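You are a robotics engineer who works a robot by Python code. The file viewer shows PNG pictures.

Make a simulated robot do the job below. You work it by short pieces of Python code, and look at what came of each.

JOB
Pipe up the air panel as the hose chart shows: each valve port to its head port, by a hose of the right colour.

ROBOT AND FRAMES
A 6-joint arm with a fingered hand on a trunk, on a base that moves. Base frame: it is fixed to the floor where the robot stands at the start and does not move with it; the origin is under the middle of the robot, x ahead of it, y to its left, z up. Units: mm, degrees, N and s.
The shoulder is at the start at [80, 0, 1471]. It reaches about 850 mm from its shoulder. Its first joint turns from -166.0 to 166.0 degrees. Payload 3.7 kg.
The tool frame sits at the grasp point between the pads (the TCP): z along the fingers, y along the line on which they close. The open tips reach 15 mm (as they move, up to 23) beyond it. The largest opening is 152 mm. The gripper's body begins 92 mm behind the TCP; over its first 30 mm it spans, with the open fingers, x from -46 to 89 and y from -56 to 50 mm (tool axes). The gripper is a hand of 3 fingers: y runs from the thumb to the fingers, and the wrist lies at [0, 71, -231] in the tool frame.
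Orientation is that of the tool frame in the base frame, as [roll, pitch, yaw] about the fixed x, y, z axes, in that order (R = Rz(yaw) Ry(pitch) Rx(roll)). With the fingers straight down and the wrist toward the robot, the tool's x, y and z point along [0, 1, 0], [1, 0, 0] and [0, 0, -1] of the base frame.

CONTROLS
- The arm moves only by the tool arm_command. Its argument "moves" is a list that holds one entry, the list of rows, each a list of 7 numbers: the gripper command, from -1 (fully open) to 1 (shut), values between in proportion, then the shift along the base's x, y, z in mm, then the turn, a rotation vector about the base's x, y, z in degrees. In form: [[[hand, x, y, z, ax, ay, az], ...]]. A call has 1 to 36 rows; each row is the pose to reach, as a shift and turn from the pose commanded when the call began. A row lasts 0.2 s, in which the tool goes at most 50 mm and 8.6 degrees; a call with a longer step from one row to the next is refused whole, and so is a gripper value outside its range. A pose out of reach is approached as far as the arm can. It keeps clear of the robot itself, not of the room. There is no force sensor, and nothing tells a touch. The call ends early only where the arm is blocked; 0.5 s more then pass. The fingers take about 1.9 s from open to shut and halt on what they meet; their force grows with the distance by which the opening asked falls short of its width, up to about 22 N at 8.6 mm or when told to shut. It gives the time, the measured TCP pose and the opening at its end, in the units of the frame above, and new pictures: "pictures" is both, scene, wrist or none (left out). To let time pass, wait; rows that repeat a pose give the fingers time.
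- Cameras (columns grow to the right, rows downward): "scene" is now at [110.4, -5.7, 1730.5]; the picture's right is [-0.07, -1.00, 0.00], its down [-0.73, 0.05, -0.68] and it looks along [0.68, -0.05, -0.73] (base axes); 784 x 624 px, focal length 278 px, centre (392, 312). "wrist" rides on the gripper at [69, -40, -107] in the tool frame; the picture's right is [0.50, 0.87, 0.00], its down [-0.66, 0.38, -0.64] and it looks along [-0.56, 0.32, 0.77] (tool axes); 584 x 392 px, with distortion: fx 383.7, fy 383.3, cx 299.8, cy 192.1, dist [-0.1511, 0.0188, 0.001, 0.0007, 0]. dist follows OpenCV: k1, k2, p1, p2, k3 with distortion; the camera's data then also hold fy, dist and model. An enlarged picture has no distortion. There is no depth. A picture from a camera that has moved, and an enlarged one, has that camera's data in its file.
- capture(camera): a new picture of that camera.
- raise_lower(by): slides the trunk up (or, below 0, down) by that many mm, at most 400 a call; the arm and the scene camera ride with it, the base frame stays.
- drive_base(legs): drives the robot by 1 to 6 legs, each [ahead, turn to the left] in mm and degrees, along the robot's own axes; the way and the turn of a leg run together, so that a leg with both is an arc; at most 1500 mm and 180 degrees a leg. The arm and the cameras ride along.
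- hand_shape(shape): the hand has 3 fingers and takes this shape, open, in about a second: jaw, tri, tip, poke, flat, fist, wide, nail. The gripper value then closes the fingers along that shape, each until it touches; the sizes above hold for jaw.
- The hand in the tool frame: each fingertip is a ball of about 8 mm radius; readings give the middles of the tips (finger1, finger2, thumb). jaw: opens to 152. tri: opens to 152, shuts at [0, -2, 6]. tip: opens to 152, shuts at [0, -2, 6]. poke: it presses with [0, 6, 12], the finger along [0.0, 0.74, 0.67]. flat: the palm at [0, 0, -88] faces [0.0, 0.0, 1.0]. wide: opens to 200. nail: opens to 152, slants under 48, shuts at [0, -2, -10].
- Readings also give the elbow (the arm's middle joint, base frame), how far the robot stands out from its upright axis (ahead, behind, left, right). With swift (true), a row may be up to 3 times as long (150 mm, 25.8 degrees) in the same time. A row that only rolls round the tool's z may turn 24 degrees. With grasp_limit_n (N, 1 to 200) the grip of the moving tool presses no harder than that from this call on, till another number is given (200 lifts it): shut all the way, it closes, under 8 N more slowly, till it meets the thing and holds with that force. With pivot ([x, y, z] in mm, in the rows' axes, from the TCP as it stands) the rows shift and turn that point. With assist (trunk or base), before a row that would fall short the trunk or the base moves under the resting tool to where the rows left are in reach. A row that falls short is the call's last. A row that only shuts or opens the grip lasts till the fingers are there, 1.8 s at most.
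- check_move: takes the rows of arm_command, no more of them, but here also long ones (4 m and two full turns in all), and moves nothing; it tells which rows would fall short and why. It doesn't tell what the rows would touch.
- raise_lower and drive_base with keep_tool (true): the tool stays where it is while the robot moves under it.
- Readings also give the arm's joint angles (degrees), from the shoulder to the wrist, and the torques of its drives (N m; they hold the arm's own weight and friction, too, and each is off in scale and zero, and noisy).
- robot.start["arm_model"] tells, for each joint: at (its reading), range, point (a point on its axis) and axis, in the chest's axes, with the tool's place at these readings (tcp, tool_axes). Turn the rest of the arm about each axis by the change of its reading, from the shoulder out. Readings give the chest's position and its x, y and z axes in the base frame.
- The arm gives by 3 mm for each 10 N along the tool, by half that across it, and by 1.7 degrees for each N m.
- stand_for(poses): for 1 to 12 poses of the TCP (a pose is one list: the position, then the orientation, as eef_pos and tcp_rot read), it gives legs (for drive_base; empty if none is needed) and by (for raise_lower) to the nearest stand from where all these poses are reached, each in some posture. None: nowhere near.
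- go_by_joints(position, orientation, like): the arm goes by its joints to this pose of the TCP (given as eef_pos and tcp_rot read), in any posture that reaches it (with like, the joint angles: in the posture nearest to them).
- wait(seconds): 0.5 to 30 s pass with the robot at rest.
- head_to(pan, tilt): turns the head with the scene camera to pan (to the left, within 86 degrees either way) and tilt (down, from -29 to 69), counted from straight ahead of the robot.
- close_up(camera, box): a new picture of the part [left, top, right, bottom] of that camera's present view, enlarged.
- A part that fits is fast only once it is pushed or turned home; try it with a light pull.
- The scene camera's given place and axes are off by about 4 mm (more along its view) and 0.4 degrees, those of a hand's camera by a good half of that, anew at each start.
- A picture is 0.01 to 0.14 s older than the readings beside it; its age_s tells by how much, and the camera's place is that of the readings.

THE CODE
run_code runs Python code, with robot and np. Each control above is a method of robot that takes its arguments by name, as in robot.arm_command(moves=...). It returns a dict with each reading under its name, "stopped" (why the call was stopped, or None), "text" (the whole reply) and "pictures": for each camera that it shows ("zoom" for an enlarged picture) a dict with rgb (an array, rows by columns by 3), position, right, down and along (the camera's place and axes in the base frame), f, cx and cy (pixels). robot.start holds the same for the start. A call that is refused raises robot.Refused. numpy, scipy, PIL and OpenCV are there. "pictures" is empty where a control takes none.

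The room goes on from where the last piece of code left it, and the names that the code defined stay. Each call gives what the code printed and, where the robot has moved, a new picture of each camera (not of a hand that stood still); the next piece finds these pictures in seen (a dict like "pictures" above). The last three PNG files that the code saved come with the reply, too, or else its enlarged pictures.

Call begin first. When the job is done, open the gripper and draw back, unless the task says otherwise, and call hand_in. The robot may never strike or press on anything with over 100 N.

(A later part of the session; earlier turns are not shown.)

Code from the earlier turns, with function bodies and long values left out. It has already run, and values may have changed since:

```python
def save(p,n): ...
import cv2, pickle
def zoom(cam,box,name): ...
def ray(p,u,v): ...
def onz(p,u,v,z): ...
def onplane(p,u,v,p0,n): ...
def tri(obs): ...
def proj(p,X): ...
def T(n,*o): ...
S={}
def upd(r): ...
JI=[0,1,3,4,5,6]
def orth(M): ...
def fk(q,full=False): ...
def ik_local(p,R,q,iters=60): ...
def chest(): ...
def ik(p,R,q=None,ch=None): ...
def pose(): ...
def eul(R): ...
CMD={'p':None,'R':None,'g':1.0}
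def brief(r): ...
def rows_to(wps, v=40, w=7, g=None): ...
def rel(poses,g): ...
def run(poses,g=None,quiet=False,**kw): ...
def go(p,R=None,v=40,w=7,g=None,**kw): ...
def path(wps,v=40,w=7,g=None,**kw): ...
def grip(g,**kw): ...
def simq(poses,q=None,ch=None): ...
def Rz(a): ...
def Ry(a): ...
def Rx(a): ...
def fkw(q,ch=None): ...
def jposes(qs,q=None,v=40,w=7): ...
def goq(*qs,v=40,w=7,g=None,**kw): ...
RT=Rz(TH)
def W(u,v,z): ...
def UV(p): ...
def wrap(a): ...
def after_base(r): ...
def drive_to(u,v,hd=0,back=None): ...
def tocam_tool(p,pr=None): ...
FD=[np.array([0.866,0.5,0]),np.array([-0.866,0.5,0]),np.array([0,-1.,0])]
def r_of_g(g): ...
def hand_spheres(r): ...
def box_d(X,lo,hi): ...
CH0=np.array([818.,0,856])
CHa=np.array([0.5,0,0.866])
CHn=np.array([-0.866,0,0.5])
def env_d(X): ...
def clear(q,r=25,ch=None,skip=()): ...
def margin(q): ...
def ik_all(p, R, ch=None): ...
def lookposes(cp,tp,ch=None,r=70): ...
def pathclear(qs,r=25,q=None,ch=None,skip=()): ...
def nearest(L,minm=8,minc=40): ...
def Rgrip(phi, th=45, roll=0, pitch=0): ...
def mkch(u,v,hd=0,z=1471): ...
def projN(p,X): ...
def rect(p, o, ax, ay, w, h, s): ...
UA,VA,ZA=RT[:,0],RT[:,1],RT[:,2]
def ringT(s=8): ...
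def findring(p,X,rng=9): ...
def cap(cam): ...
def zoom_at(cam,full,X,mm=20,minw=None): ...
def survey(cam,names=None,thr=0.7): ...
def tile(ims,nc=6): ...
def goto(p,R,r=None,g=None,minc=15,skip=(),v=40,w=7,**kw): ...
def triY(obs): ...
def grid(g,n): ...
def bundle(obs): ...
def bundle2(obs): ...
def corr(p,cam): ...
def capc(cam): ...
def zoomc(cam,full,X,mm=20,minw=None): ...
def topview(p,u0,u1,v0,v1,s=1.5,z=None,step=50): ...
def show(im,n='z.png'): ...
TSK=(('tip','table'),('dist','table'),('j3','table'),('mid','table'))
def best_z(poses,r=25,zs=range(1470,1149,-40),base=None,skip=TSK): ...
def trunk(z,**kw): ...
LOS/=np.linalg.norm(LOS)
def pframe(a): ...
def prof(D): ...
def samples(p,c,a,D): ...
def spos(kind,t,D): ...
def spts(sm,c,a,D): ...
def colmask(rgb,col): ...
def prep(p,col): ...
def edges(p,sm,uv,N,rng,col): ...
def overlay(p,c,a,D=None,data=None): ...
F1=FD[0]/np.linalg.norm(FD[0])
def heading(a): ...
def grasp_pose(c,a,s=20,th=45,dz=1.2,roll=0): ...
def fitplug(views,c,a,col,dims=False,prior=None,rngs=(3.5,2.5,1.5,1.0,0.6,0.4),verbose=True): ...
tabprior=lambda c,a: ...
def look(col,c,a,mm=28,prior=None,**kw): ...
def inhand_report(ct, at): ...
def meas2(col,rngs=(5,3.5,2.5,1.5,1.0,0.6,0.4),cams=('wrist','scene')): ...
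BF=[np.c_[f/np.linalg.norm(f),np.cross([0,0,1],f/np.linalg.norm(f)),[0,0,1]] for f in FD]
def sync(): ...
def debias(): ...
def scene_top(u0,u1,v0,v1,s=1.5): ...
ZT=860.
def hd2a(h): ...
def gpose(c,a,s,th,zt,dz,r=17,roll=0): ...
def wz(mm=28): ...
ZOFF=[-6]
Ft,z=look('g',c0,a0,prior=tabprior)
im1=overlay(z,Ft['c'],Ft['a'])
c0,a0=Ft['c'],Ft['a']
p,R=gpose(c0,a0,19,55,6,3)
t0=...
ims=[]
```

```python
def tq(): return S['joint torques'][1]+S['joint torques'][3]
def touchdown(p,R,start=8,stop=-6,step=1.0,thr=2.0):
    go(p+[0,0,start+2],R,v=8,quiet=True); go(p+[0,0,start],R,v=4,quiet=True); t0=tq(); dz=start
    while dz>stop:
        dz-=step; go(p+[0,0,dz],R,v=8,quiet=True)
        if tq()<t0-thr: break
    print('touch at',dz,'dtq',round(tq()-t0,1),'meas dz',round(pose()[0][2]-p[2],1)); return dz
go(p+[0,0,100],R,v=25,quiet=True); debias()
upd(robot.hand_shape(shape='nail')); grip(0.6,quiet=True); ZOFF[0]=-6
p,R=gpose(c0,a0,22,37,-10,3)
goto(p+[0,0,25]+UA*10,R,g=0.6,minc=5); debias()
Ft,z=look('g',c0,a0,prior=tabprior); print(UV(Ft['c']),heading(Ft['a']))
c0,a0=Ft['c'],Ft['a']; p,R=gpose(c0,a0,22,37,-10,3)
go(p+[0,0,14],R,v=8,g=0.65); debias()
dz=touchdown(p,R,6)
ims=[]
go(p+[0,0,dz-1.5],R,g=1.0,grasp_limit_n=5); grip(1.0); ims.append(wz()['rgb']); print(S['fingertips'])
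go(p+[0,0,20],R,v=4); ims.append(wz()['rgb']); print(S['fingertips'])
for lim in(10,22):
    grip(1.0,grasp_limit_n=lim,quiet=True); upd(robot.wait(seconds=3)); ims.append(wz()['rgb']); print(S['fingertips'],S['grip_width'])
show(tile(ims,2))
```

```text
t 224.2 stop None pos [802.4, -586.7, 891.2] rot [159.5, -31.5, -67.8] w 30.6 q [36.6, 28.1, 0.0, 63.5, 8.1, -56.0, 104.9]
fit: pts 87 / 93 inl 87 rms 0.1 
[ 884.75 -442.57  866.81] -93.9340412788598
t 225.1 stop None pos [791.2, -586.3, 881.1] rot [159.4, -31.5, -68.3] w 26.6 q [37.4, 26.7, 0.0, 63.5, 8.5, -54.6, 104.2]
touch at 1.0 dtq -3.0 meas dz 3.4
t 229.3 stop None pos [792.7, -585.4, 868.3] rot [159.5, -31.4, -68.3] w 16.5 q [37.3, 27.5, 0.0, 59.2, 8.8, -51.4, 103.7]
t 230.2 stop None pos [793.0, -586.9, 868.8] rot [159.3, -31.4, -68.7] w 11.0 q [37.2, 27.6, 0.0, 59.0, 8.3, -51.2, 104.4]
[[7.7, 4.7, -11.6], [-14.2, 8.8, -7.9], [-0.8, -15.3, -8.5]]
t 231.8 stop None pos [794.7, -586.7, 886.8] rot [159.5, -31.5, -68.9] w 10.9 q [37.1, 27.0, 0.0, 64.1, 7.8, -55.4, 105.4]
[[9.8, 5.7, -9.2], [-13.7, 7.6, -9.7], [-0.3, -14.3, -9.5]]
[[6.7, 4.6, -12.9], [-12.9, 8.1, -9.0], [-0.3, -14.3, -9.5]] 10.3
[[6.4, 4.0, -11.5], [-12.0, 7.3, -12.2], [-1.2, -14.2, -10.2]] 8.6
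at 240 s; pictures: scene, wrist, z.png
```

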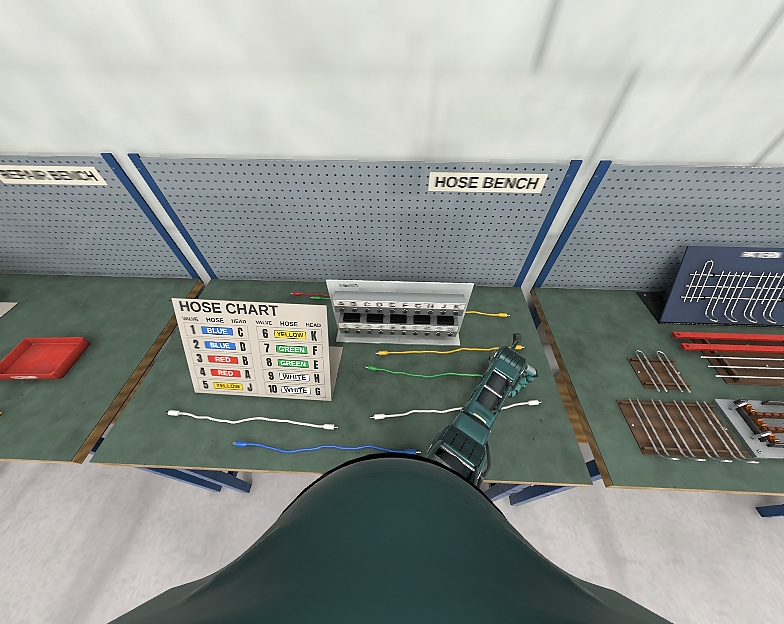

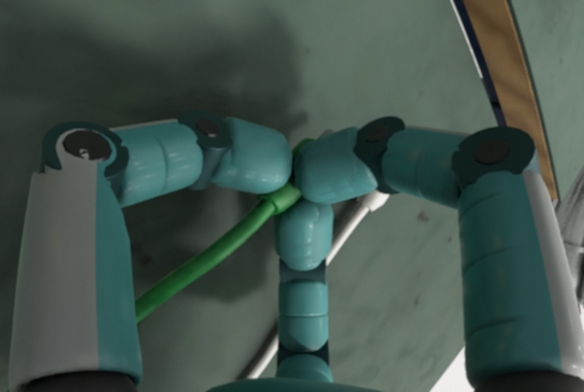

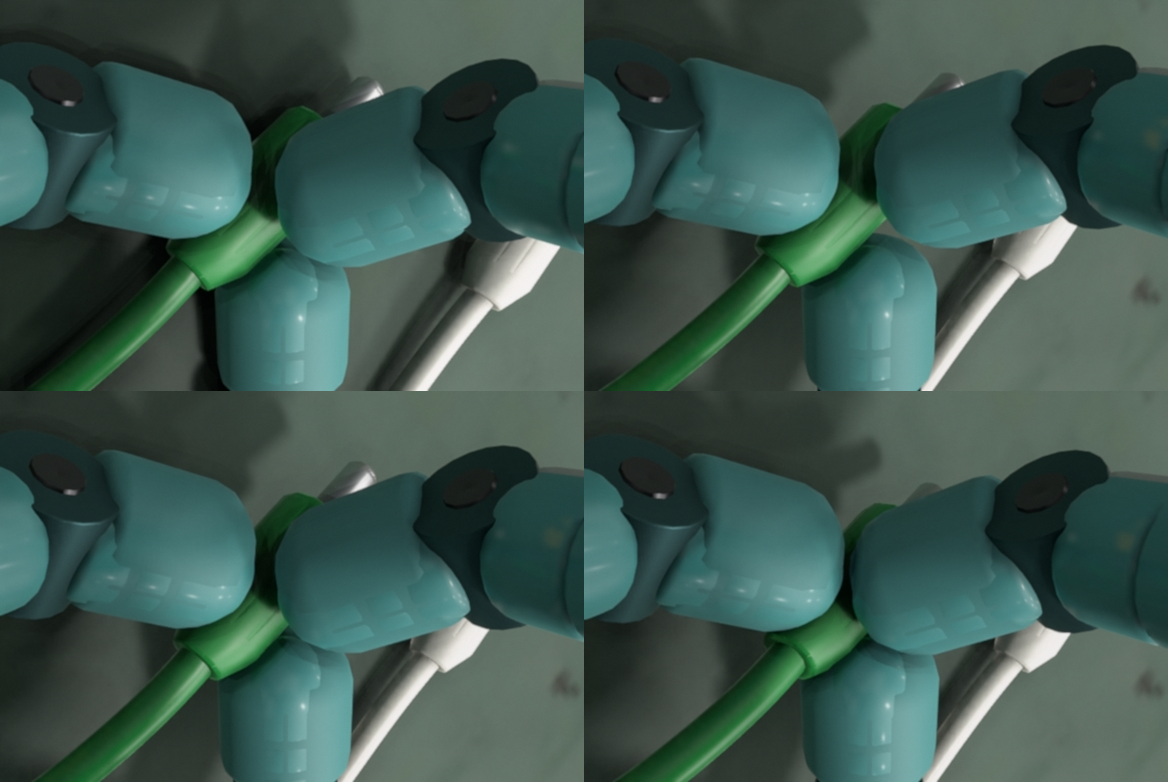

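```python
go(p+[0,0,4],R,v=5,quiet=True,grasp_limit_n=5); grip(0.6,quiet=True); go(p+[0,0,100],R,v=25,quiet=True); debias()
def Rgrip(phi,th=45,roll=0,pitch=0,top=0):
    z=np.array([np.sin(np.radians(th)),0,-np.cos(np.radians(th))]); f=np.array([np.cos(np.radians(th)),0,np.sin(np.radians(th))])
    return RT@Rz(phi)@Ry(-pitch)@Rx(roll)@np.c_[f,np.cross(z,f),z]@BF[top].T
for bu in(220,280,340,400):
    print('base u',bu)
    best_z([(W(590,-150,868),Rgrip(180,50)),(W(590,-150,868),Rgrip(150,50)),(W(590,-150,868),Rgrip(-160,50)),(W(1005,-116,921),Rgrip(0,88)),(W(1005,-116,1031),Rgrip(0,80))],zs=(1470,1400,1330),base=(bu,-100,0))
show(zoomc('wrist',capc('wrist'),c0,60)['rgb'][::2,::2])
```

```text
base u 220
1470 [None, None, ([-8, 30, 34, -39, -85, -136], 30, (1.0, 'j2', 'table')), None, None]
1400 [([-1, 28, 54, -35, -107, -137], 8, (1.0, 'j2', 'table')), ([9, 32, 47, -25, -113, -118], 2, (1.0, 'j2', 'table')), ([-8, 22, 64, -40, -102, -150], 13, (1.0, 'j2', 'table')), None, ([9, 36, 53, 56, -53, 4], 51, (10.8, 'tip', 'topman'))]
1330 [None, None, ([-8, 21, 81, -43, -114, -161], 1, (1.0, 'j2', 'table')), ([9, 43, 23, 86, -42, -36], 21, (14.1, 'tip', 'botman')), ([9, 36, 69, 48, -62, 19], 53, (10.8, 'tip', 'topman'))]
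base u 280
1470 [([-2, 20, 52, -33, -98, -131], 17, (1.0, 'j2', 'table')), ([11, 24, 45, -24, -104, -114], 11, (1.0, 'j2', 'table')), ([-10, 14, 61, -38, -94, -142], 21, (1.0, 'j2', 'table')), None, ([10, 25, 57, 61, -50, -4], 55, (10.8, 'tip', 'topman'))]
1400 [([-2, 15, 75, -36, -113, -141], 2, (1.0, 'j2', 'table')), None, ([-10, 10, 81, -40, -107, -153], 8, (1.0, 'j2', 'table')), None, ([10, 23, 76, 52, -59, 13], 56, (10.8, 'tip', 'topman'))]
1330 [None, None, None, ([11, 23, 60, 69, -47, -13], 58, (14.1, 'tip', 'botman')), ([10, 25, 88, 46, -69, 25], 46, (10.8, 'tip', 'topman'))]
base u 340
1470 [([-2, 7, 70, -34, -103, -134], 12, (1.0, 'j2', 'table')), ([12, 10, 65, -26, -110, -119], 5, (1.0, 'j2', 'table')), ([-12, 3, 76, -38, -98, -143], 17, (1.0, 'j2', 'table')), None, ([12, 13, 76, 57, -55, 2], 60, (10.8, 'tip', 'topman'))]
1400 [None, None, ([-12, 0, 94, -40, -110, -153], 5, (1.0, 'j2', 'table')), ([12, 16, 55, 79, -46, -29], 53, (14.1, 'tip', 'botman')), ([12, 13, 92, 50, -64, 16], 51, (10.8, 'tip', 'topman'))]
1330 [None, None, None, ([12, 12, 78, 64, -51, -6], 64, (14.1, 'tip', 'botman')), ([12, 16, 103, 46, -74, 28], 41, (10.8, 'tip', 'topman'))]
base u 400
1470 [([-2, -4, 83, -34, -105, -134], 10, (1.0, 'j2', 'table')), ([15, 0, 79, -28, -111, -123], 4, (1.0, 'j2', 'table')), ([-14, -7, 87, -37, -100, -141], 15, (1.0, 'j2', 'table')), ([15, 14, 40, 95, -47, -53], 38, (14.1, 'tip', 'botman')), ([14, 3, 90, 57, -59, 4], 56, (10.8, 'tip', 'topman'))]
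1400 [None, None, ([-14, -10, 104, -40, -112, -151], 3, (1.0, 'j2', 'table')), ([15, 4, 72, 75, -49, -24], 66, (14.1, 'tip', 'botman')), ([14, 3, 104, 50, -68, 17], 43, (10.8, 'tip', 'topman'))]
1330 [None, None, None, ([15, 1, 91, 63, -55, -5], 56, (14.1, 'tip', 'botman')), ([14, 7, 116, 47, -78, 29], 31, (10.8, 'tip', 'topman'))]
at 246 s; pictures: scene, wrist, z.png
```

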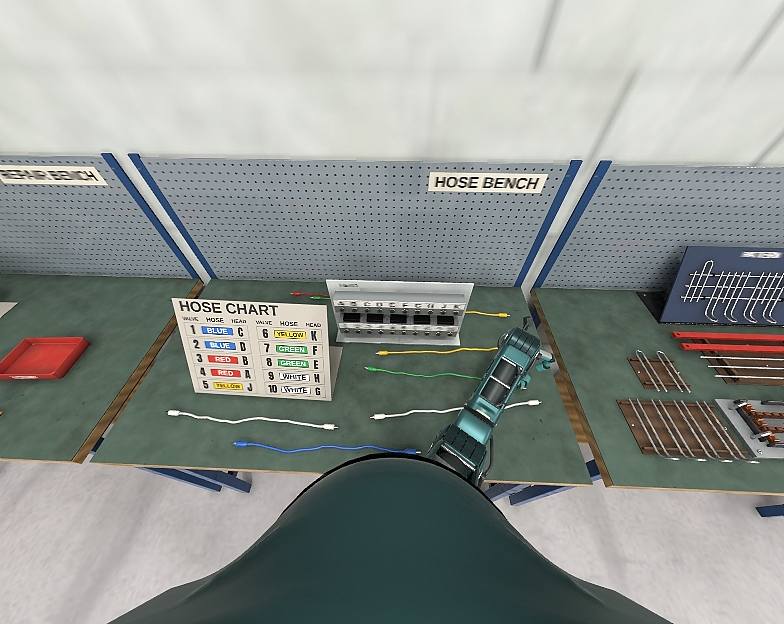

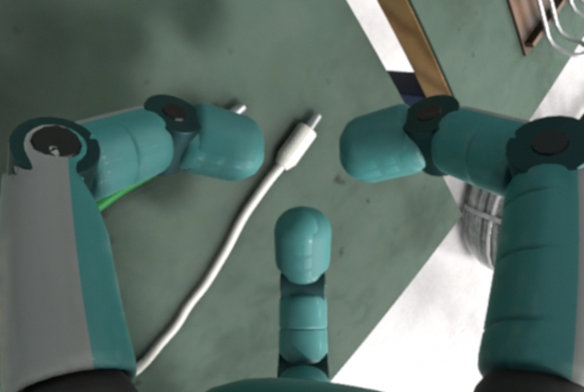

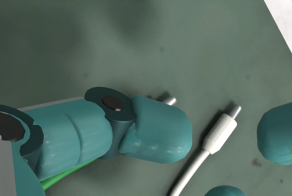

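```python
def check(poses,q=None,r=20,ch=None,skip=TSK):
    q=np.array(S['joint angles'] if q is None else q,float); mm=1e9; me=0; mc=(1e9,); mj=0
    for p,R in poses:
        q1,e=ik(p,R,q,ch); mj=max(mj,np.abs(q1-q).max()); q=q1; me=max(me,e); mm=min(mm,margin(q)); c=clear(q,r,ch,skip)
        if c[0]<mc[0]: mc=c
    return dict(q=np.round(q[JI]).astype(int).tolist(),margin=round(mm,1),err=round(float(me),1),clear=mc,jump=round(float(mj),1))
def interp(wps,v=30,w=6):
    old=(CMD['p'],CMD['R']); CMD['p'],CMD['R']=np.array(wps[0][0],float),wps[0][1]
    o=rows_to(wps[1:],v,w); CMD['p'],CMD['R']=old; return o
c,C=chest()
for z in(1470,1440,1410):
  ch=(np.array([c[0],c[1],z]),C)
  for top in(0,1,2):
    wps=[(W(885,-425,868),Rgrip(-93,30,top=top)),(W(860,-410,910),Rgrip(-110,30,top=top)),(W(690,-330,900),Rgrip(-165,30,top=top)),(W(590,-330,872),Rgrip(-170,30,top=top))]
    for q in ik_all(*wps[0],ch):
        if abs(q[0])<100: print(z,top,np.round(q[JI]),check(interp(wps),q,ch=ch))
show(np.zeros((8,8,3),np.uint8))
```

```text
1470 0 [  39.   35.   35. -159.   40.  -86.] {'q': [50, -7, 116, -164, 55, 1], 'margin': 0.0, 'err': 347.6, 'clear': (31.9, 'j2', 'table'), 'jump': 12.4}
1470 0 [ 39.  35.  35.  21. -40.  94.] {'q': [47, -3, 93, -26, -66, 172], 'margin': 0.0, 'err': 54.7, 'clear': (25.4, 'j2', 'table'), 'jump': 12.3}
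1440 0 [  39.   31.   50. -162.   49.  -81.] {'q': [50, -8, 127, -164, 55, -1], 'margin': 0.0, 'err': 398.4, 'clear': (31.7, 'j2', 'table'), 'jump': 10.0}
1440 0 [ 39.  31.  50.  18. -49.  99.] {'q': [47, -4, 100, -25, -72, 172], 'margin': 0.0, 'err': 42.5, 'clear': (24.5, 'j2', 'table'), 'jump': 10.0}
1410 0 [ 39.  29.  60.  16. -57. 101.] {'q': [47, -4, 106, -25, -78, 172], 'margin': 0.0, 'err': 31.1, 'clear': (23.7, 'j2', 'table'), 'jump': 8.9}
1410 2 [ 26.  38.  30. -78. -64. -75.] {'q': [40, 15, 71, -61, -115, -69], 'margin': 0.0, 'err': 76.6, 'clear': (13.1, 'j2', 'table'), 'jump': 6.8}
at 246 s; pictures: z.png
```

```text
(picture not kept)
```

```python
FU=[f/np.linalg.norm(f) for f in FD]
def gpose(c,a,s,th,zt,dz,r=17,roll=0,top=0):
    R=Rgrip(heading(a),th,roll,0,top); return c-a*s+[0,0,dz]-R@(-0.5*r*FU[top]+np.array([0,0,zt])),R
def shape(sh,g):
    if S['shape']!=sh: upd(robot.hand_shape(shape=sh)); CMD['g']=-1
    ZOFF[0]=-6 if sh=='nail' else 12
    grip(g,quiet=True)
def flat_hover(col,c,a,top=0,th=30,s=19,move=True):
    p,R=gpose(c,a,s,th,-10,3,top=top)
    if move: goto(p+[0,0,70],R,g=0.55,minc=5,quiet=True); debias()
    go(p-R@LOS*26+[0,0,4],R,v=15,g=0.55,quiet=True); debias()
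    Ft,z=look(col,c,a,prior=tabprior,rngs=(6,4,2.5,1.5,1.0,0.6,0.4)); print('plug',UV(Ft['c']),round(heading(Ft['a']),1))
    return Ft,z
def flat_grab(c,a,top=0,th=30,s=19,lift=25):
    p,R=gpose(c,a,s,th,-10,3,top=top)
    go(p+[0,0,16],R,v=8,g=0.6,quiet=True); debias()
    dz=touchdown(p,R,4,-5)
    go(p+[0,0,dz-1.0],R,g=1.0,grasp_limit_n=5,quiet=True); grip(1.0,quiet=True)
    go(p+[0,0,lift],R,v=6,quiet=True); print('held',S['grip_width'],S['fingertips'])
    return p,R
c,C=chest()
for z in(1440,1410):
  ch=(np.array([c[0],c[1],z]),C)
  for hd,v in((-160,-330),(-155,-330),(-165,-400),(-170,-480)):
    wps=[(W(885,-425,868),Rgrip(-93,30)),(W(860,-410,910),Rgrip(-110,30)),(W(690,v+20,900),Rgrip(hd,30)),(W(590,v,872),Rgrip(hd,30))]
    q=[q for q in ik_all(*wps[0],ch) if q[5]<0][0]; print(z,hd,v,check(interp(wps),q,ch=ch))
Ft,z=flat_hover('g',c0,a0); show(overlay(z,Ft['c'],Ft['a']))
```

```text
1440 -160 -330 {'q': [47, -7, 103, -21, -68, 169], 'margin': 0.0, 'err': 34.0, 'clear': (22.8, 'j2', 'table'), 'jump': 10.0}
1440 -155 -330 {'q': [48, -8, 104, -18, -66, 163], 'margin': 0.0, 'err': 16.1, 'clear': (22.8, 'j2', 'table'), 'jump': 10.0}
1440 -165 -400 {'q': [56, 4, 91, -19, -66, 165], 'margin': 0.0, 'err': 23.2, 'clear': (22.8, 'j2', 'table'), 'jump': 10.0}
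1440 -170 -480 {'q': [62, 17, 73, -19, -61, 165], 'margin': 0.0, 'err': 23.4, 'clear': (22.8, 'j2', 'table'), 'jump': 10.0}
1410 -160 -330 {'q': [47, -7, 109, -20, -74, 166], 'margin': 0.0, 'err': 22.9, 'clear': (22.8, 'j2', 'table'), 'jump': 8.9}
1410 -155 -330 {'q': [48, -8, 111, -17, -72, 161], 'margin': 0.0, 'err': 5.7, 'clear': (22.8, 'j2', 'table'), 'jump': 8.9}
1410 -165 -400 {'q': [56, 4, 98, -18, -72, 163], 'margin': 0.0, 'err': 12.6, 'clear': (22.8, 'j2', 'table'), 'jump': 8.9}
1410 -170 -480 {'q': [62, 17, 80, -18, -67, 163], 'margin': 0.0, 'err': 11.9, 'clear': (22.8, 'j2', 'table'), 'jump': 8.9}
fit: pts 89 / 93 inl 88 rms 0.1 
plug [ 882.24 -444.22  866.8 ] -101.3
at 248 s; pictures: scene, wrist, z.png
```

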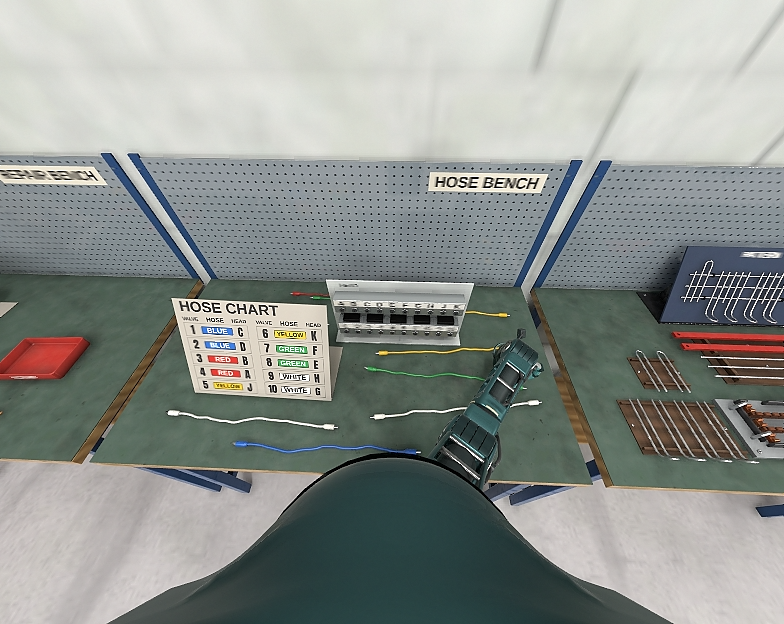

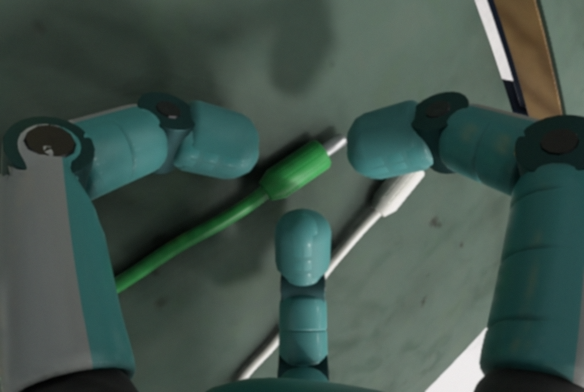

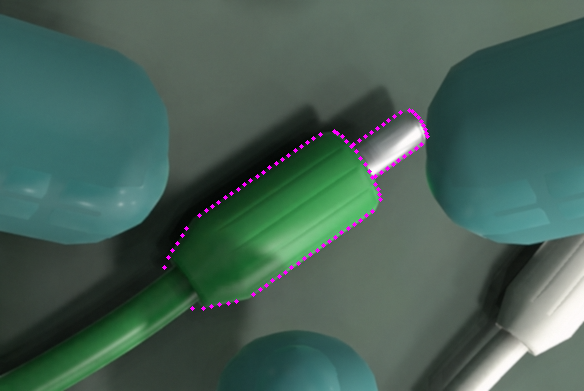

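```python
p,R=flat_grab(Ft['c'],Ft['a'])
wps=[(W(850,-420,910),Rgrip(-110,30)),(W(690,-380,905),Rgrip(-145,30)),(W(620,-400,885),Rgrip(-158,30)),(W(580,-412,872),Rgrip(-163,30))]
ck=check(rows_to(wps)); print(ck)
if 12<S['grip_width']<18 and ck['err']<1:
    path(wps,v=20,w=5); print(S['fingertips'])
show(scene_top(540,1000,-600,0,1.3))
```

```text
touch at 0.0 dtq -2.2 meas dz 0.3
held 14.5 [[10.5, 7.1, -11.0], [-13.0, 8.2, -9.7], [-0.1, -16.2, -10.4]]
{'q': [59, 4, 98, -16, -71, 158], 'margin': 13.2, 'err': 0.0, 'clear': (22.8, 'j2', 'table'), 'jump': 8.4}
t 258.8 stop None pos [497.1, -510.4, 872.4] rot [163.6, -25.6, -139.6] w 14.6 q [58.5, 4.0, 0.0, 97.5, -16.0, -71.0, 158.3]
[[10.8, 6.2, -11.2], [-13.0, 8.2, -9.7], [0.2, -15.8, -11.8]]
at 259 s; pictures: scene, wrist, z.png
```

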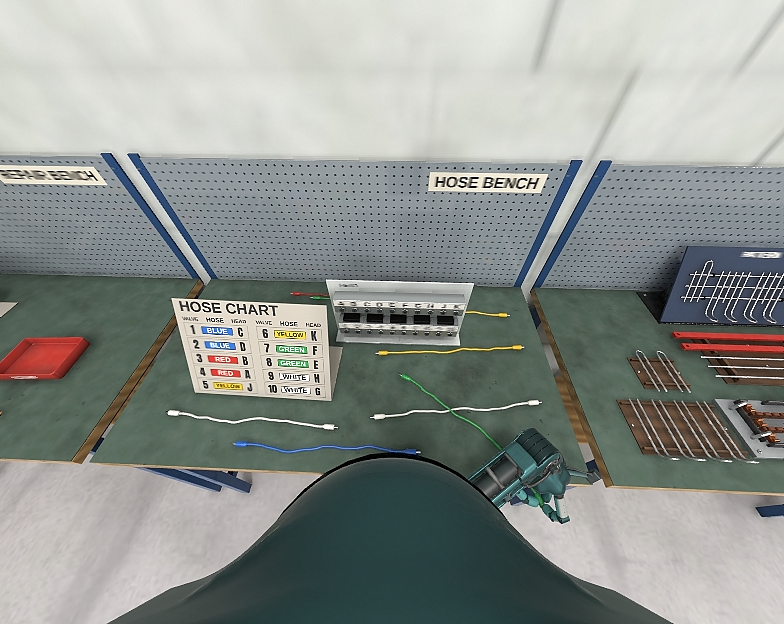

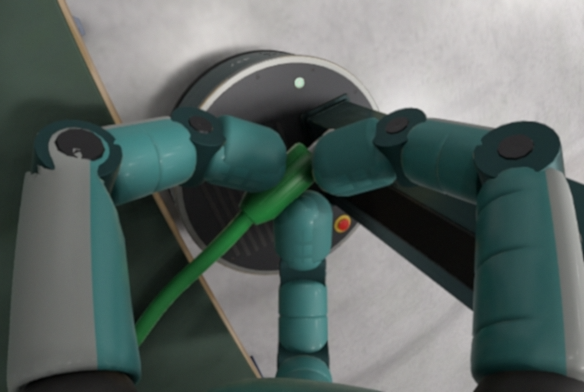

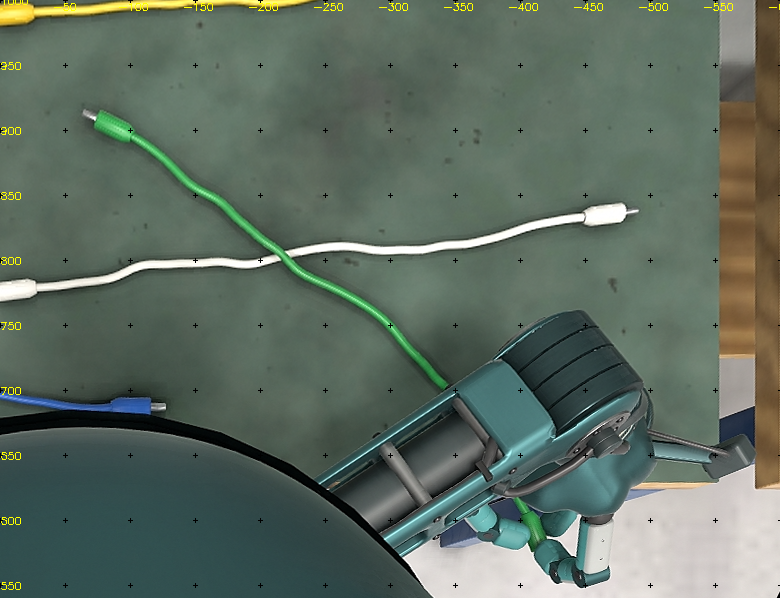

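```python
pp,RR=pose(); aa=hd2a(-163); cc=pp+RR@(-8*F1+[0,0,-10])+aa*19
grip(0.45,quiet=True); upd(robot.wait(seconds=1))
go(pp-RR@LOS*35+[0,0,5],CMD['R'],v=10,quiet=True); debias()
zw=zoomc('wrist',capc('wrist'),cc-aa*10-[0,0,15],50); zs=zoomc('scene',capc('scene'),cc-aa*10-[0,0,15],50,minw=60)
show(tile([zw['rgb'],zs['rgb']],2))
```

```text
at 263 s; pictures: scene, wrist, z.png
```

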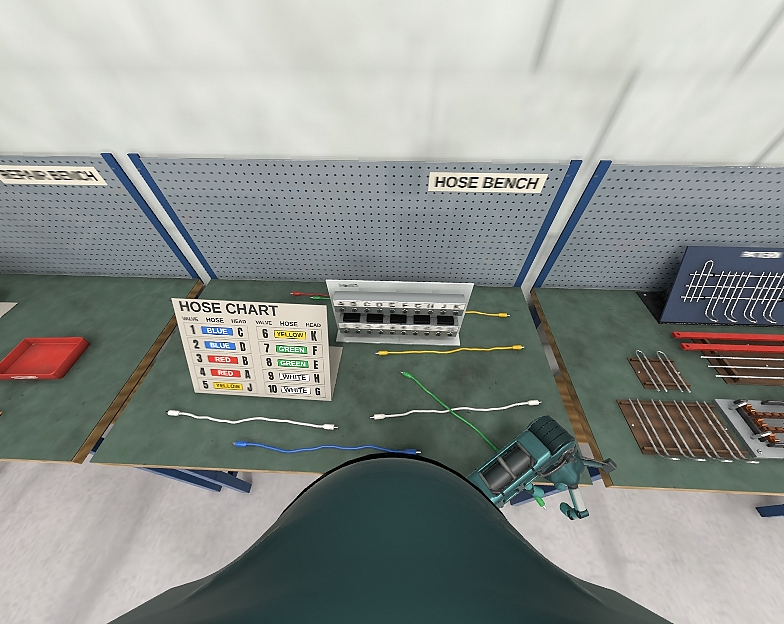

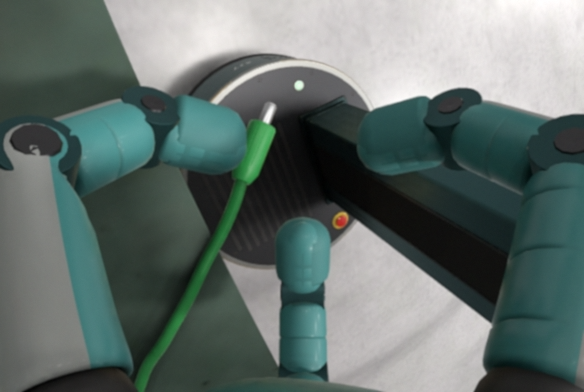

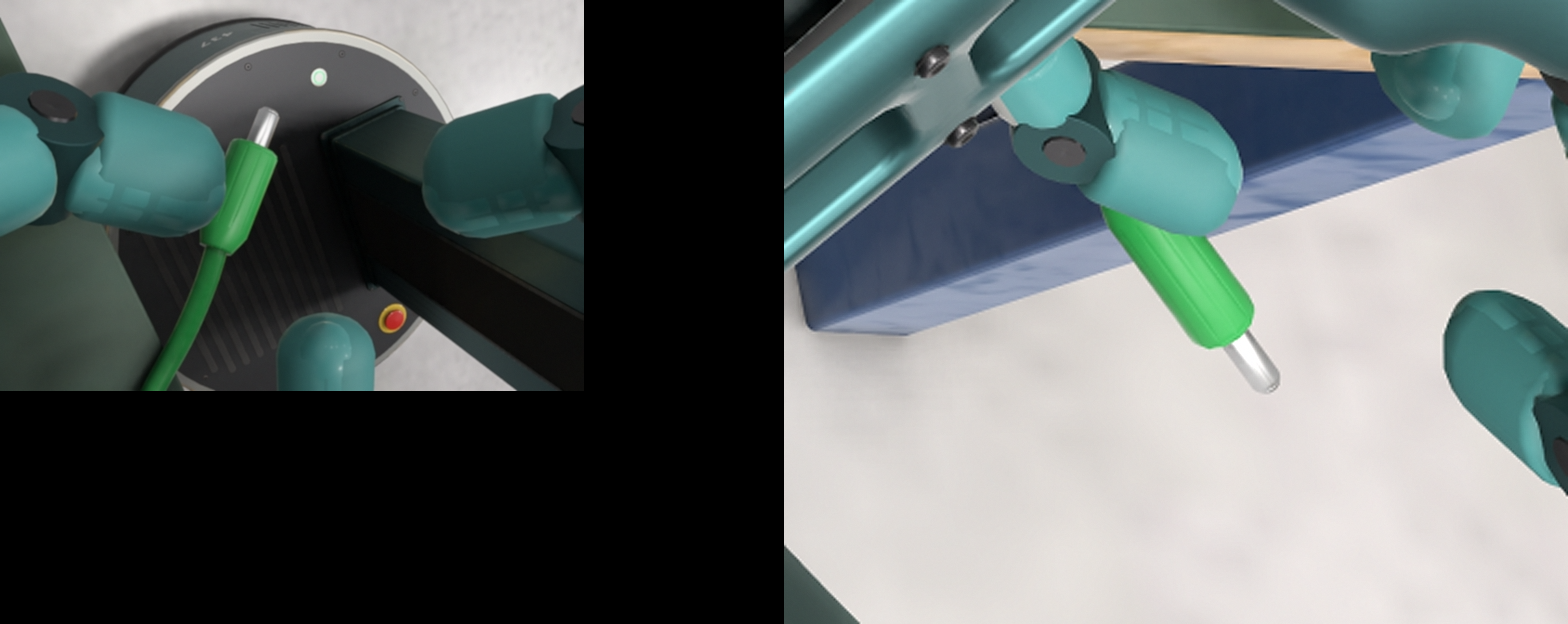

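```python
def blob(p,col,X,minr=4.3):
    ppm=p['f']/((X-p['position'])@p['along']); m=colmask(p['rgb'],col).astype(np.uint8)
    k=max(3,int(1.2*ppm)|1); m=cv2.morphologyEx(m,cv2.MORPH_CLOSE,cv2.getStructuringElement(cv2.MORPH_ELLIPSE,(k,k)))
    k=int(2*minr*ppm)|1; o=cv2.morphologyEx(m,cv2.MORPH_OPEN,cv2.getStructuringElement(cv2.MORPH_ELLIPSE,(k,k)))
    n,lab,st,ce=cv2.connectedComponentsWithStats(o); u=projN(p,[X])[0]
    cand=[i for i in range(1,n) if 90<st[i,4]/ppm**2<900]
    if not cand: return None
    i=min(cand,key=lambda i:np.linalg.norm(ce[i]-u)); ys,xs=np.nonzero(lab==i); w,V=np.linalg.eigh(np.cov(xs,ys)); d=V[:,1]
    return ce[i],d,ppm,st[i,4]/ppm**2
def init2(views,col,X,ahint):
    B=[(p,blob(p,col,X)) for p in views]; B=[(p,b) for p,b in B if b]
    if len(B)<2: return None
    Xc,e=tri([(p,*b[0]) for p,b in B]); Ns=[]
    for p,b in B:
        n=np.cross(ray(p,*(b[0]+b[1]*20))[1],ray(p,*(b[0]-b[1]*20))[1]); Ns.append(n/np.linalg.norm(n))
    Ns=np.array(Ns); ah=ahint/np.linalg.norm(ahint)
    a=np.linalg.solve(Ns.T@Ns+0.01*np.eye(3),0.01*ah); a/=np.linalg.norm(a)
    print('init',UV(Xc),np.round(e,1),'areas',[round(b[3]) for p,b in B])
    return Xc+a*13.5,a
def pitchof(a): return float(np.degrees(np.arcsin(a[2]/np.linalg.norm(a))))
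def pinfo(F): print('plug',UV(F['c']),'heading %.1f pitch %.1f'%(heading(F['a']),pitchof(F['a'])))
i0=init2([zw,zs],'g',cc-aa*10-[0,0,15],aa-[0,0,0.5]); Fe=fitplug([zw,zs],*i0,'g',rngs=(6,4,2.5,1.5,1.0,0.6,0.4)); pinfo(Fe)
show(tile([overlay(v,Fe['c'],Fe['a']) for v in(zw,zs)],2)[::2,::2])
def axpose(c,a,s=15,gam=10,zt=6,roll=0):
    # hand tilted gam above the plug axis; fingertip plane crosses the axis s behind the front face
    R=Rgrip(heading(a),90-gam,roll,pitchof(a)); return c-a*s-R@np.array([0,0,zt]),R
for gam in(0,10,20,30):
    p,R=axpose(Fe['c'],Fe['a'],gam=gam); print(gam,[(np.round(q[JI]),clear(q,26,skip=())) for q in ik_all(p,R)])
```

```text
init [ 590.87 -418.44  850.77] [1.2 1.2] areas [223, 278]
fit: pts 142 / 177 inl 105 rms 0.11 
plug [ 584.9  -424.33  846.33] heading -141.3 pitch -18.5
0 [(array([ 36.,   6.,  66., -61., -60., 172.]), (-33.0, 'j2', 'table')), (array([-144.,  -63.,   66.,   64.,  -58.,  -98.]), (-32.9, 'j2', 'table'))]
10 [(array([ 40.,   3.,  79., -48., -59., 162.]), (-24.0, 'mid', 'table'))]
20 [(array([ 45.,   0.,  88., -34., -59., 152.]), (-22.4, 'j3', 'table'))]
30 [(array([ 51.,  -0.,  95., -19., -61., 143.]), (-18.1, 'j3', 'table'))]
at 263 s; pictures: z.png
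```

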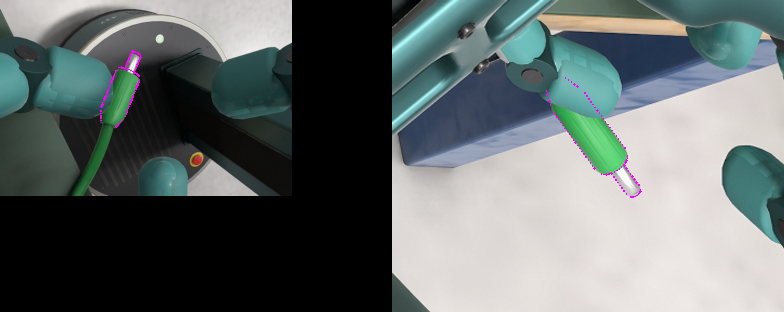

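```python
fw=capc('wrist'); print([UV(onz(fw,u,v,860)) for u,v in [(105,0),(137,80),(222,262),(275,362)]])
def hand_spheres(r,sh=None):
    sh=sh or HS[0] or S['shape']; sp=[]
    for d in FU:
        if sh=='nail' and r<32: tip=d*r+[0,0,-10]; j3=d*(r+22)+[0,0,-16]; j2=d*(r+41)+[0,0,-46]
        else: tip=d*r+[0,0,6]; j3=d*(r+max(0,16-0.3*max(0,r-16)))+[0,0,-10]; j2=d*min(r+33,0.45*r+46)+[0,0,-42]
        b=d*38+[0,0,-90]
        sp+=[(tip,9,'tip'),((tip+j3)/2,10,'dist'),(j3,10,'j3'),((j3+j2)/2,10,'mid'),(j2,11,'j2'),((2*j2+b)/3,11,'prox'),((j2+2*b)/3,11,'prox'),(b,12,'base')]
    for z in(-105,-125):
        for a in range(0,360,45): sp.append((np.array([31*np.cos(np.radians(a)),31*np.sin(np.radians(a)),z]),18,'body'))
    sp+=[(np.array([0,8,-152.]),40,'flange'),(np.array([0,30,-182.]),38,'flange'),(np.array([0,52,-208.]),42,'flange'),(np.array([0,71,-231.]),52,'wrist')]
    sp+=[(np.array([74,-43,-115.]),20,'cam'),(np.array([52,-30,-130.]),14,'cam')]
    return np.array([s[0] for s in sp]),np.array([s[1] for s in sp],float),[s[2] for s in sp]
HS=[None]
def r_of_g(g): return 7.5+38*(1-g)
UE=628
def env_d(X):
    X=X@RT; D={}
    D['table']=box_d(X,(UE,-2000,ZT-45),(1340,2000,ZT))
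    D['peg']=box_d(X,(1328,-2000,800),(1400,2000,1348))
    D['plate']=box_d(X,(1078,-275,850),(1086,156,1110))
    D['topman']=box_d(X,(1039,-255,1012),(1080,136,1066))
    D['botman']=box_d(X,(1039,-255,902),(1080,136,956))
    D['sol']=box_d(X,(1045,-240,950),(1080,122,978))
    D['foot']=box_d(X,(1030,-275,850),(1156,156,866))
    Y=X-CH0; Yc=np.c_[Y@CHa,X[:,1],Y@CHn]
    D['chart']=box_d(Yc,(0,128,-5),(305,550,2))
    D['chartfoot']=box_d(X,(818,128,850),(1022,550,864))
    return D
CH0=np.array([818.,0,860])
def plan_ax(c,a,s=14,r=25,ch=None,qref=None,verbose=True):
    HS[0]='tri'; res=[]; h0=heading(a); p0_=pitchof(a)
    for dh in range(-40,41,5):
        for el in range(20,75,5):
            R=Rgrip(h0+dh,90-el); mis=np.degrees(np.arccos(R[:,2]@a)); p=c-a*s-R@np.array([0,0,6.])
            if mis>40: continue
            for q in ik_all(p,R,ch):
                if abs(q[0])>100 or q[5]>0 or margin(q)<4: continue
                cl=clear(q,r,ch)
                res.append((mis+6*max(0,4-cl[0])+0.3*abs(dh),dh,el,round(mis),cl,np.round(q[JI]).tolist(),p,R))
    HS[0]=None; res.sort(key=lambda x:x[0])
    if verbose:
        for x in res[:3]: print(x[:6])
    return res
res=plan_ax(Fe['c'],Fe['a'])
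show(np.zeros((8,8,3),np.uint8))
```

```text
[array([ 630.8, -498.4,  860. ]), array([ 631.73, -467.09,  860.  ]), array([ 632.62, -371.62,  860.  ]), array([ 632.29, -282.97,  860.  ])]
(np.float64(134.35165885605542), -20, 50, 35, (-11.5, 'j3', 'table'), [50.0, 7.0, 86.0, -28.0, -68.0, 165.0])
(np.float64(137.9781389592372), -20, 55, 40, (-11.4, 'j3', 'table'), [53.0, 6.0, 90.0, -23.0, -68.0, 162.0])
(np.float64(138.2241689600551), -15, 45, 29, (-13.4, 'mid', 'table'), [48.0, 7.0, 84.0, -32.0, -66.0, 163.0])
at 263 s; pictures: z.png
```

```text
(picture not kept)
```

```python
UE=632
def obpose(c,a,s,gam,below=3,dh=0,r=16):
    # tri shape; hand gam degrees off the plug axis; pair line s behind the front face and 'below' under the axis
    Rp=RT@Rz(heading(a))@Ry(-pitchof(a)); R=Rgrip(heading(a)+dh,90-gam,0,pitchof(a))
    return c-a*s-Rp[:,2]*below-R@(-0.5*r*F1+np.array([0,0,6.])),R
HS[0]='tri'
for gam in(30,40,50):
  for dh in(0,-10,-20):
    for s in(19,):
        p,R=obpose(Fe['c'],Fe['a'],s,gam,3,dh); print(gam,dh,s,[(np.round(q[JI]),clear(q,22),clear(q,16)) for q in ik_all(p,R) if q[5]<0 and abs(q[0])<100])
HS[0]=None
show(np.zeros((8,8,3),np.uint8))
```

```text
30 0 19 [(array([ 52.,  -1.,  96., -19., -61., 143.]), (-11.5, 'j3', 'table'), (-8.0, 'j3', 'table'))]
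30 -10 19 [(array([ 50.,   3.,  91., -25., -65., 155.]), (-8.7, 'j3', 'table'), (-5.5, 'j3', 'table'))]
30 -20 19 [(array([ 50.,   7.,  86., -30., -69., 166.]), (-6.3, 'mid', 'table'), (-4.6, 'mid', 'table'))]
40 0 19 [(array([ 59.,  -0.,  99.,  -4., -64., 135.]), (-10.5, 'j3', 'table'), (-6.9, 'j3', 'table'))]
40 -10 19 [(array([ 57.,   2.,  96., -12., -66., 148.]), (-7.6, 'j3', 'table'), (-4.3, 'j3', 'table'))]
40 -20 19 [(array([ 56.,   5.,  93., -18., -68., 160.]), (-3.8, 'j3', 'table'), (-1.0, 'j3', 'table'))]
50 0 19 [(array([ 67.,   1., 101.,   9., -69., 129.]), (-8.9, 'j3', 'table'), (-5.2, 'j3', 'table'))]
50 -10 19 [(array([ 64.,   2.,  99.,   2., -67., 142.]), (-6.1, 'j3', 'table'), (-2.5, 'j3', 'table'))]
50 -20 19 [(array([ 63.,   4.,  97.,  -5., -67., 155.]), (-2.2, 'j3', 'table'), (0.9, 'j3', 'table'))]
at 263 s; pictures: z.png
```

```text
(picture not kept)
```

```python
go(CMD['p']+[0,0,60],CMD['R'],v=20,quiet=True); shape('tri',0.4)
Rv=Rgrip(-140,0)
goto(W(690,-355,885)-Rv@LOS*50,Rv,minc=10); debias()
fw=capc('wrist'); show(topview(fw,600,760,-440,-280,4,z=863,step=20))
```

```text
t 269.1 stop None pos [614.7, -503.5, 927.5] rot [-180.0, 0.3, -120.4] w 46.2 q [63.6, 9.0, 0.0, 106.1, 25.7, -83.7, 142.7]
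at 269 s; pictures: scene, wrist, z.png
```

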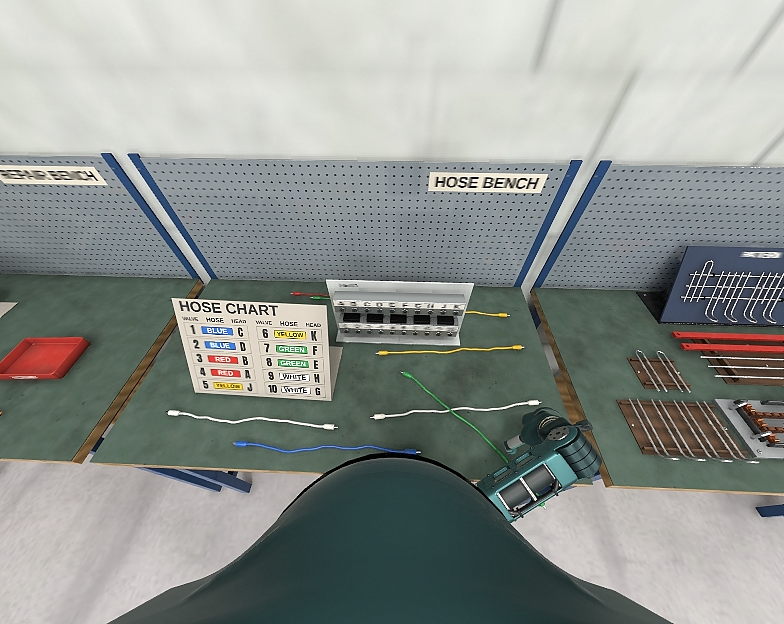

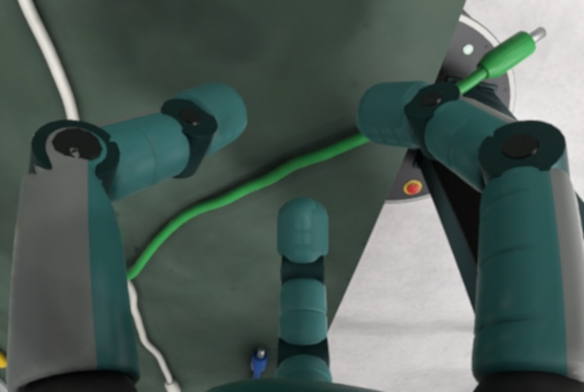

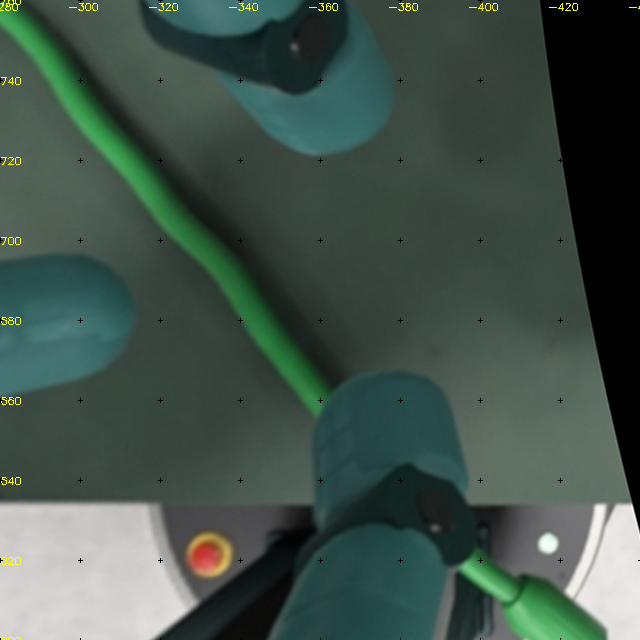

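```python
Rv=Rgrip(-113,0); p=W(690,-339,880.6)
go(p+[0,0,25],Rv,g=1.0,v=15,quiet=True,grasp_limit_n=5); grip(1.0,quiet=True); debias()
dz=touchdown(p,Rv,9,-5,thr=1.2)
path([(W(658,-347,880.6+dz),Rgrip(-133,0))],v=5,w=4)
go(CMD['p']+[0,0,30],v=8,quiet=True); debias()
Rv=Rgrip(-160,20); X=W(570,-400,835)
goto(X-Rv@LOS*90,Rv,g=0.0,minc=10); debias()
zw=zoomc('wrist',capc('wrist'),X,60); zs=zoomc('scene',capc('scene'),X,50,minw=60)
i0=init2([zw,zs],'g',X,hd2a(-160)-[0,0,0.6]); Fe=fitplug([zw,zs],*i0,'g',rngs=(6,4,2.5,1.5,1.0,0.6,0.4)); pinfo(Fe)
show(tile([overlay(v,Fe['c'],Fe['a']) for v in(zw,zs)],2)[::2,::2])
res=plan_ax(Fe['c'],Fe['a'])
```

```text
touch at 1.0 dtq -2.4 meas dz 1.5
t 278.6 stop None pos [585.4, -459.4, 881.7] rot [-179.9, 0.3, -113.3] w 0.4 q [67.7, 0.1, 0.0, 106.9, 31.5, -81.5, 129.6]
t 281.5 stop None pos [494.3, -542.0, 907.3] rot [169.6, -17.2, -139.1] w 75.6 q [67.6, 8.0, 0.0, 102.9, -0.2, -76.9, 148.3]
Traceback (most recent call last):
  File "code53", line 10, in <module>
    i0=init2([zw,zs],'g',X,hd2a(-160)-[0,0,0.6]); Fe=fitplug([zw,zs],*i0,'g',rngs=(6,4,2.5,1.5,1.0,0.6,0.4)); pinfo(Fe)
                                                     ~~~~~~~^^^^^^^^^^^^^^^^^^^^^^^^^^^^^^^^^^^^^^^^^^^^^^^^
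TypeError: Value after * must be an iterable, not NoneType
at 282 s; pictures: scene, wrist, 533_zoom.png, 535_zoom.png
```

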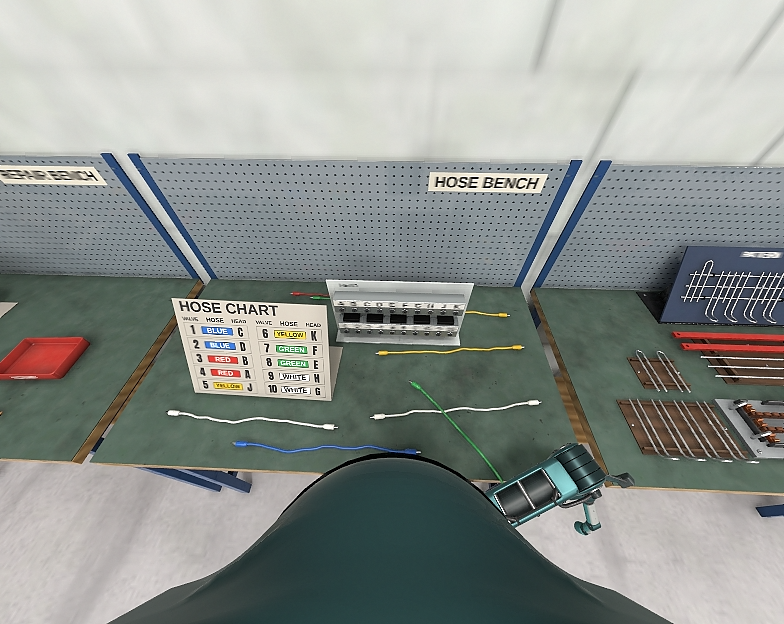

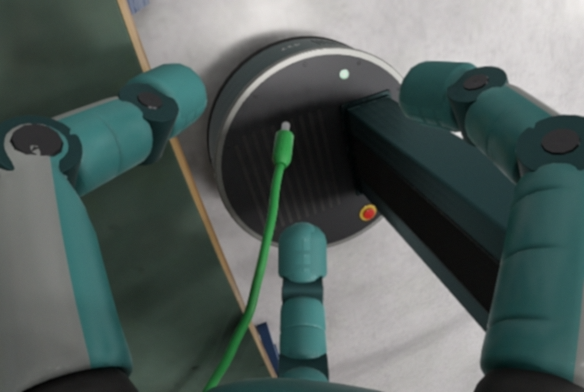

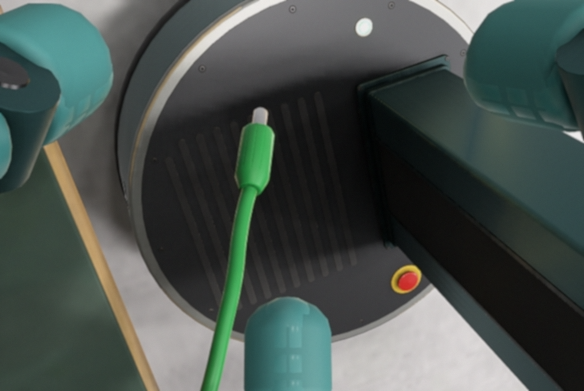

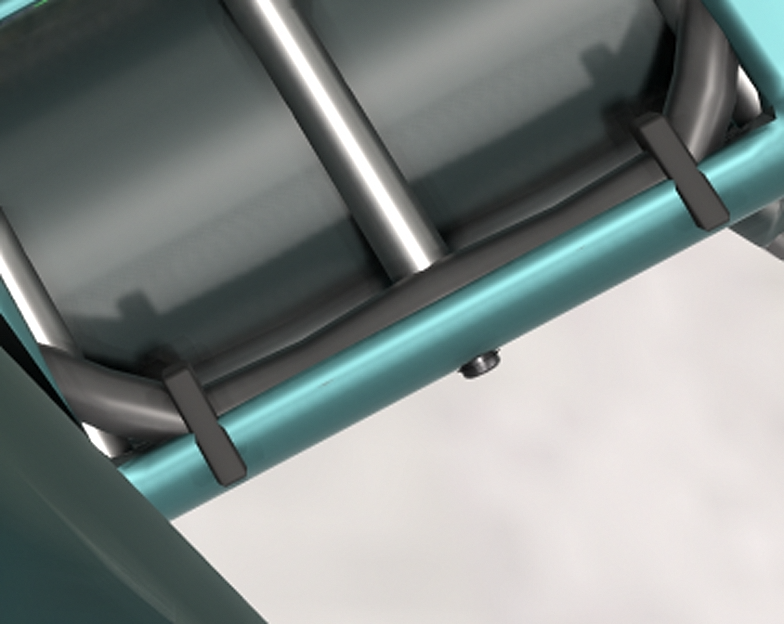

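```python
def hang_views(col,X,orients,d=85,mm=45):
    vs=[]
    for hd,th in orients:
        Rv=Rgrip(hd,th)
        try: goto(X-Rv@LOS*d,Rv,g=0.0,minc=8,quiet=True); debias()
        except RuntimeError as e: print('view',hd,th,e); continue
        vs.append(zoomc('wrist',capc('wrist'),X,mm))
    return vs
def hang_fit(vs,col,X,ah):
    i0=init2(vs,col,X,ah)
    if i0 is None: return None
    Fe=fitplug(vs,*i0,col,rngs=(6,4,2.5,1.5,1.0,0.6,0.4)); pinfo(Fe); return Fe
X=W(575,-400,815)
vs=[zw]+hang_views('g',X,[(-110,10),(-160,40)],d=110)
Fe=hang_fit(vs,'g',X,hd2a(-160)-[0,0,0.8])
show(tile([overlay(v,Fe['c'],Fe['a']) for v in vs],3)[::2,::2])
res=plan_ax(Fe['c'],Fe['a'])
```

```text
view -160 40 clearance (-3.2, 'tip', 'table')
init [ 562.89 -371.29  744.96] [2.5 2.5] areas [224, 157]
fit: pts 105 / 152 inl 84 rms 0.14 
plug [ 560.21 -380.21  742.27] heading -149.4 pitch -62.1
(np.float64(42.22204156645745), 40, 70, 18, (1.9, 'prox', 'table'), [79.0, -5.0, 86.0, 32.0, -67.0, 77.0])
(np.float64(47.738265821029685), 40, 65, 18, (1.0, 'prox', 'table'), [76.0, -8.0, 87.0, 30.0, -61.0, 77.0])
(np.float64(49.23513688306707), 35, 70, 16, (0.2, 'prox', 'table'), [78.0, -5.0, 86.0, 31.0, -63.0, 83.0])
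at 285 s; pictures: scene, wrist, z.png
```

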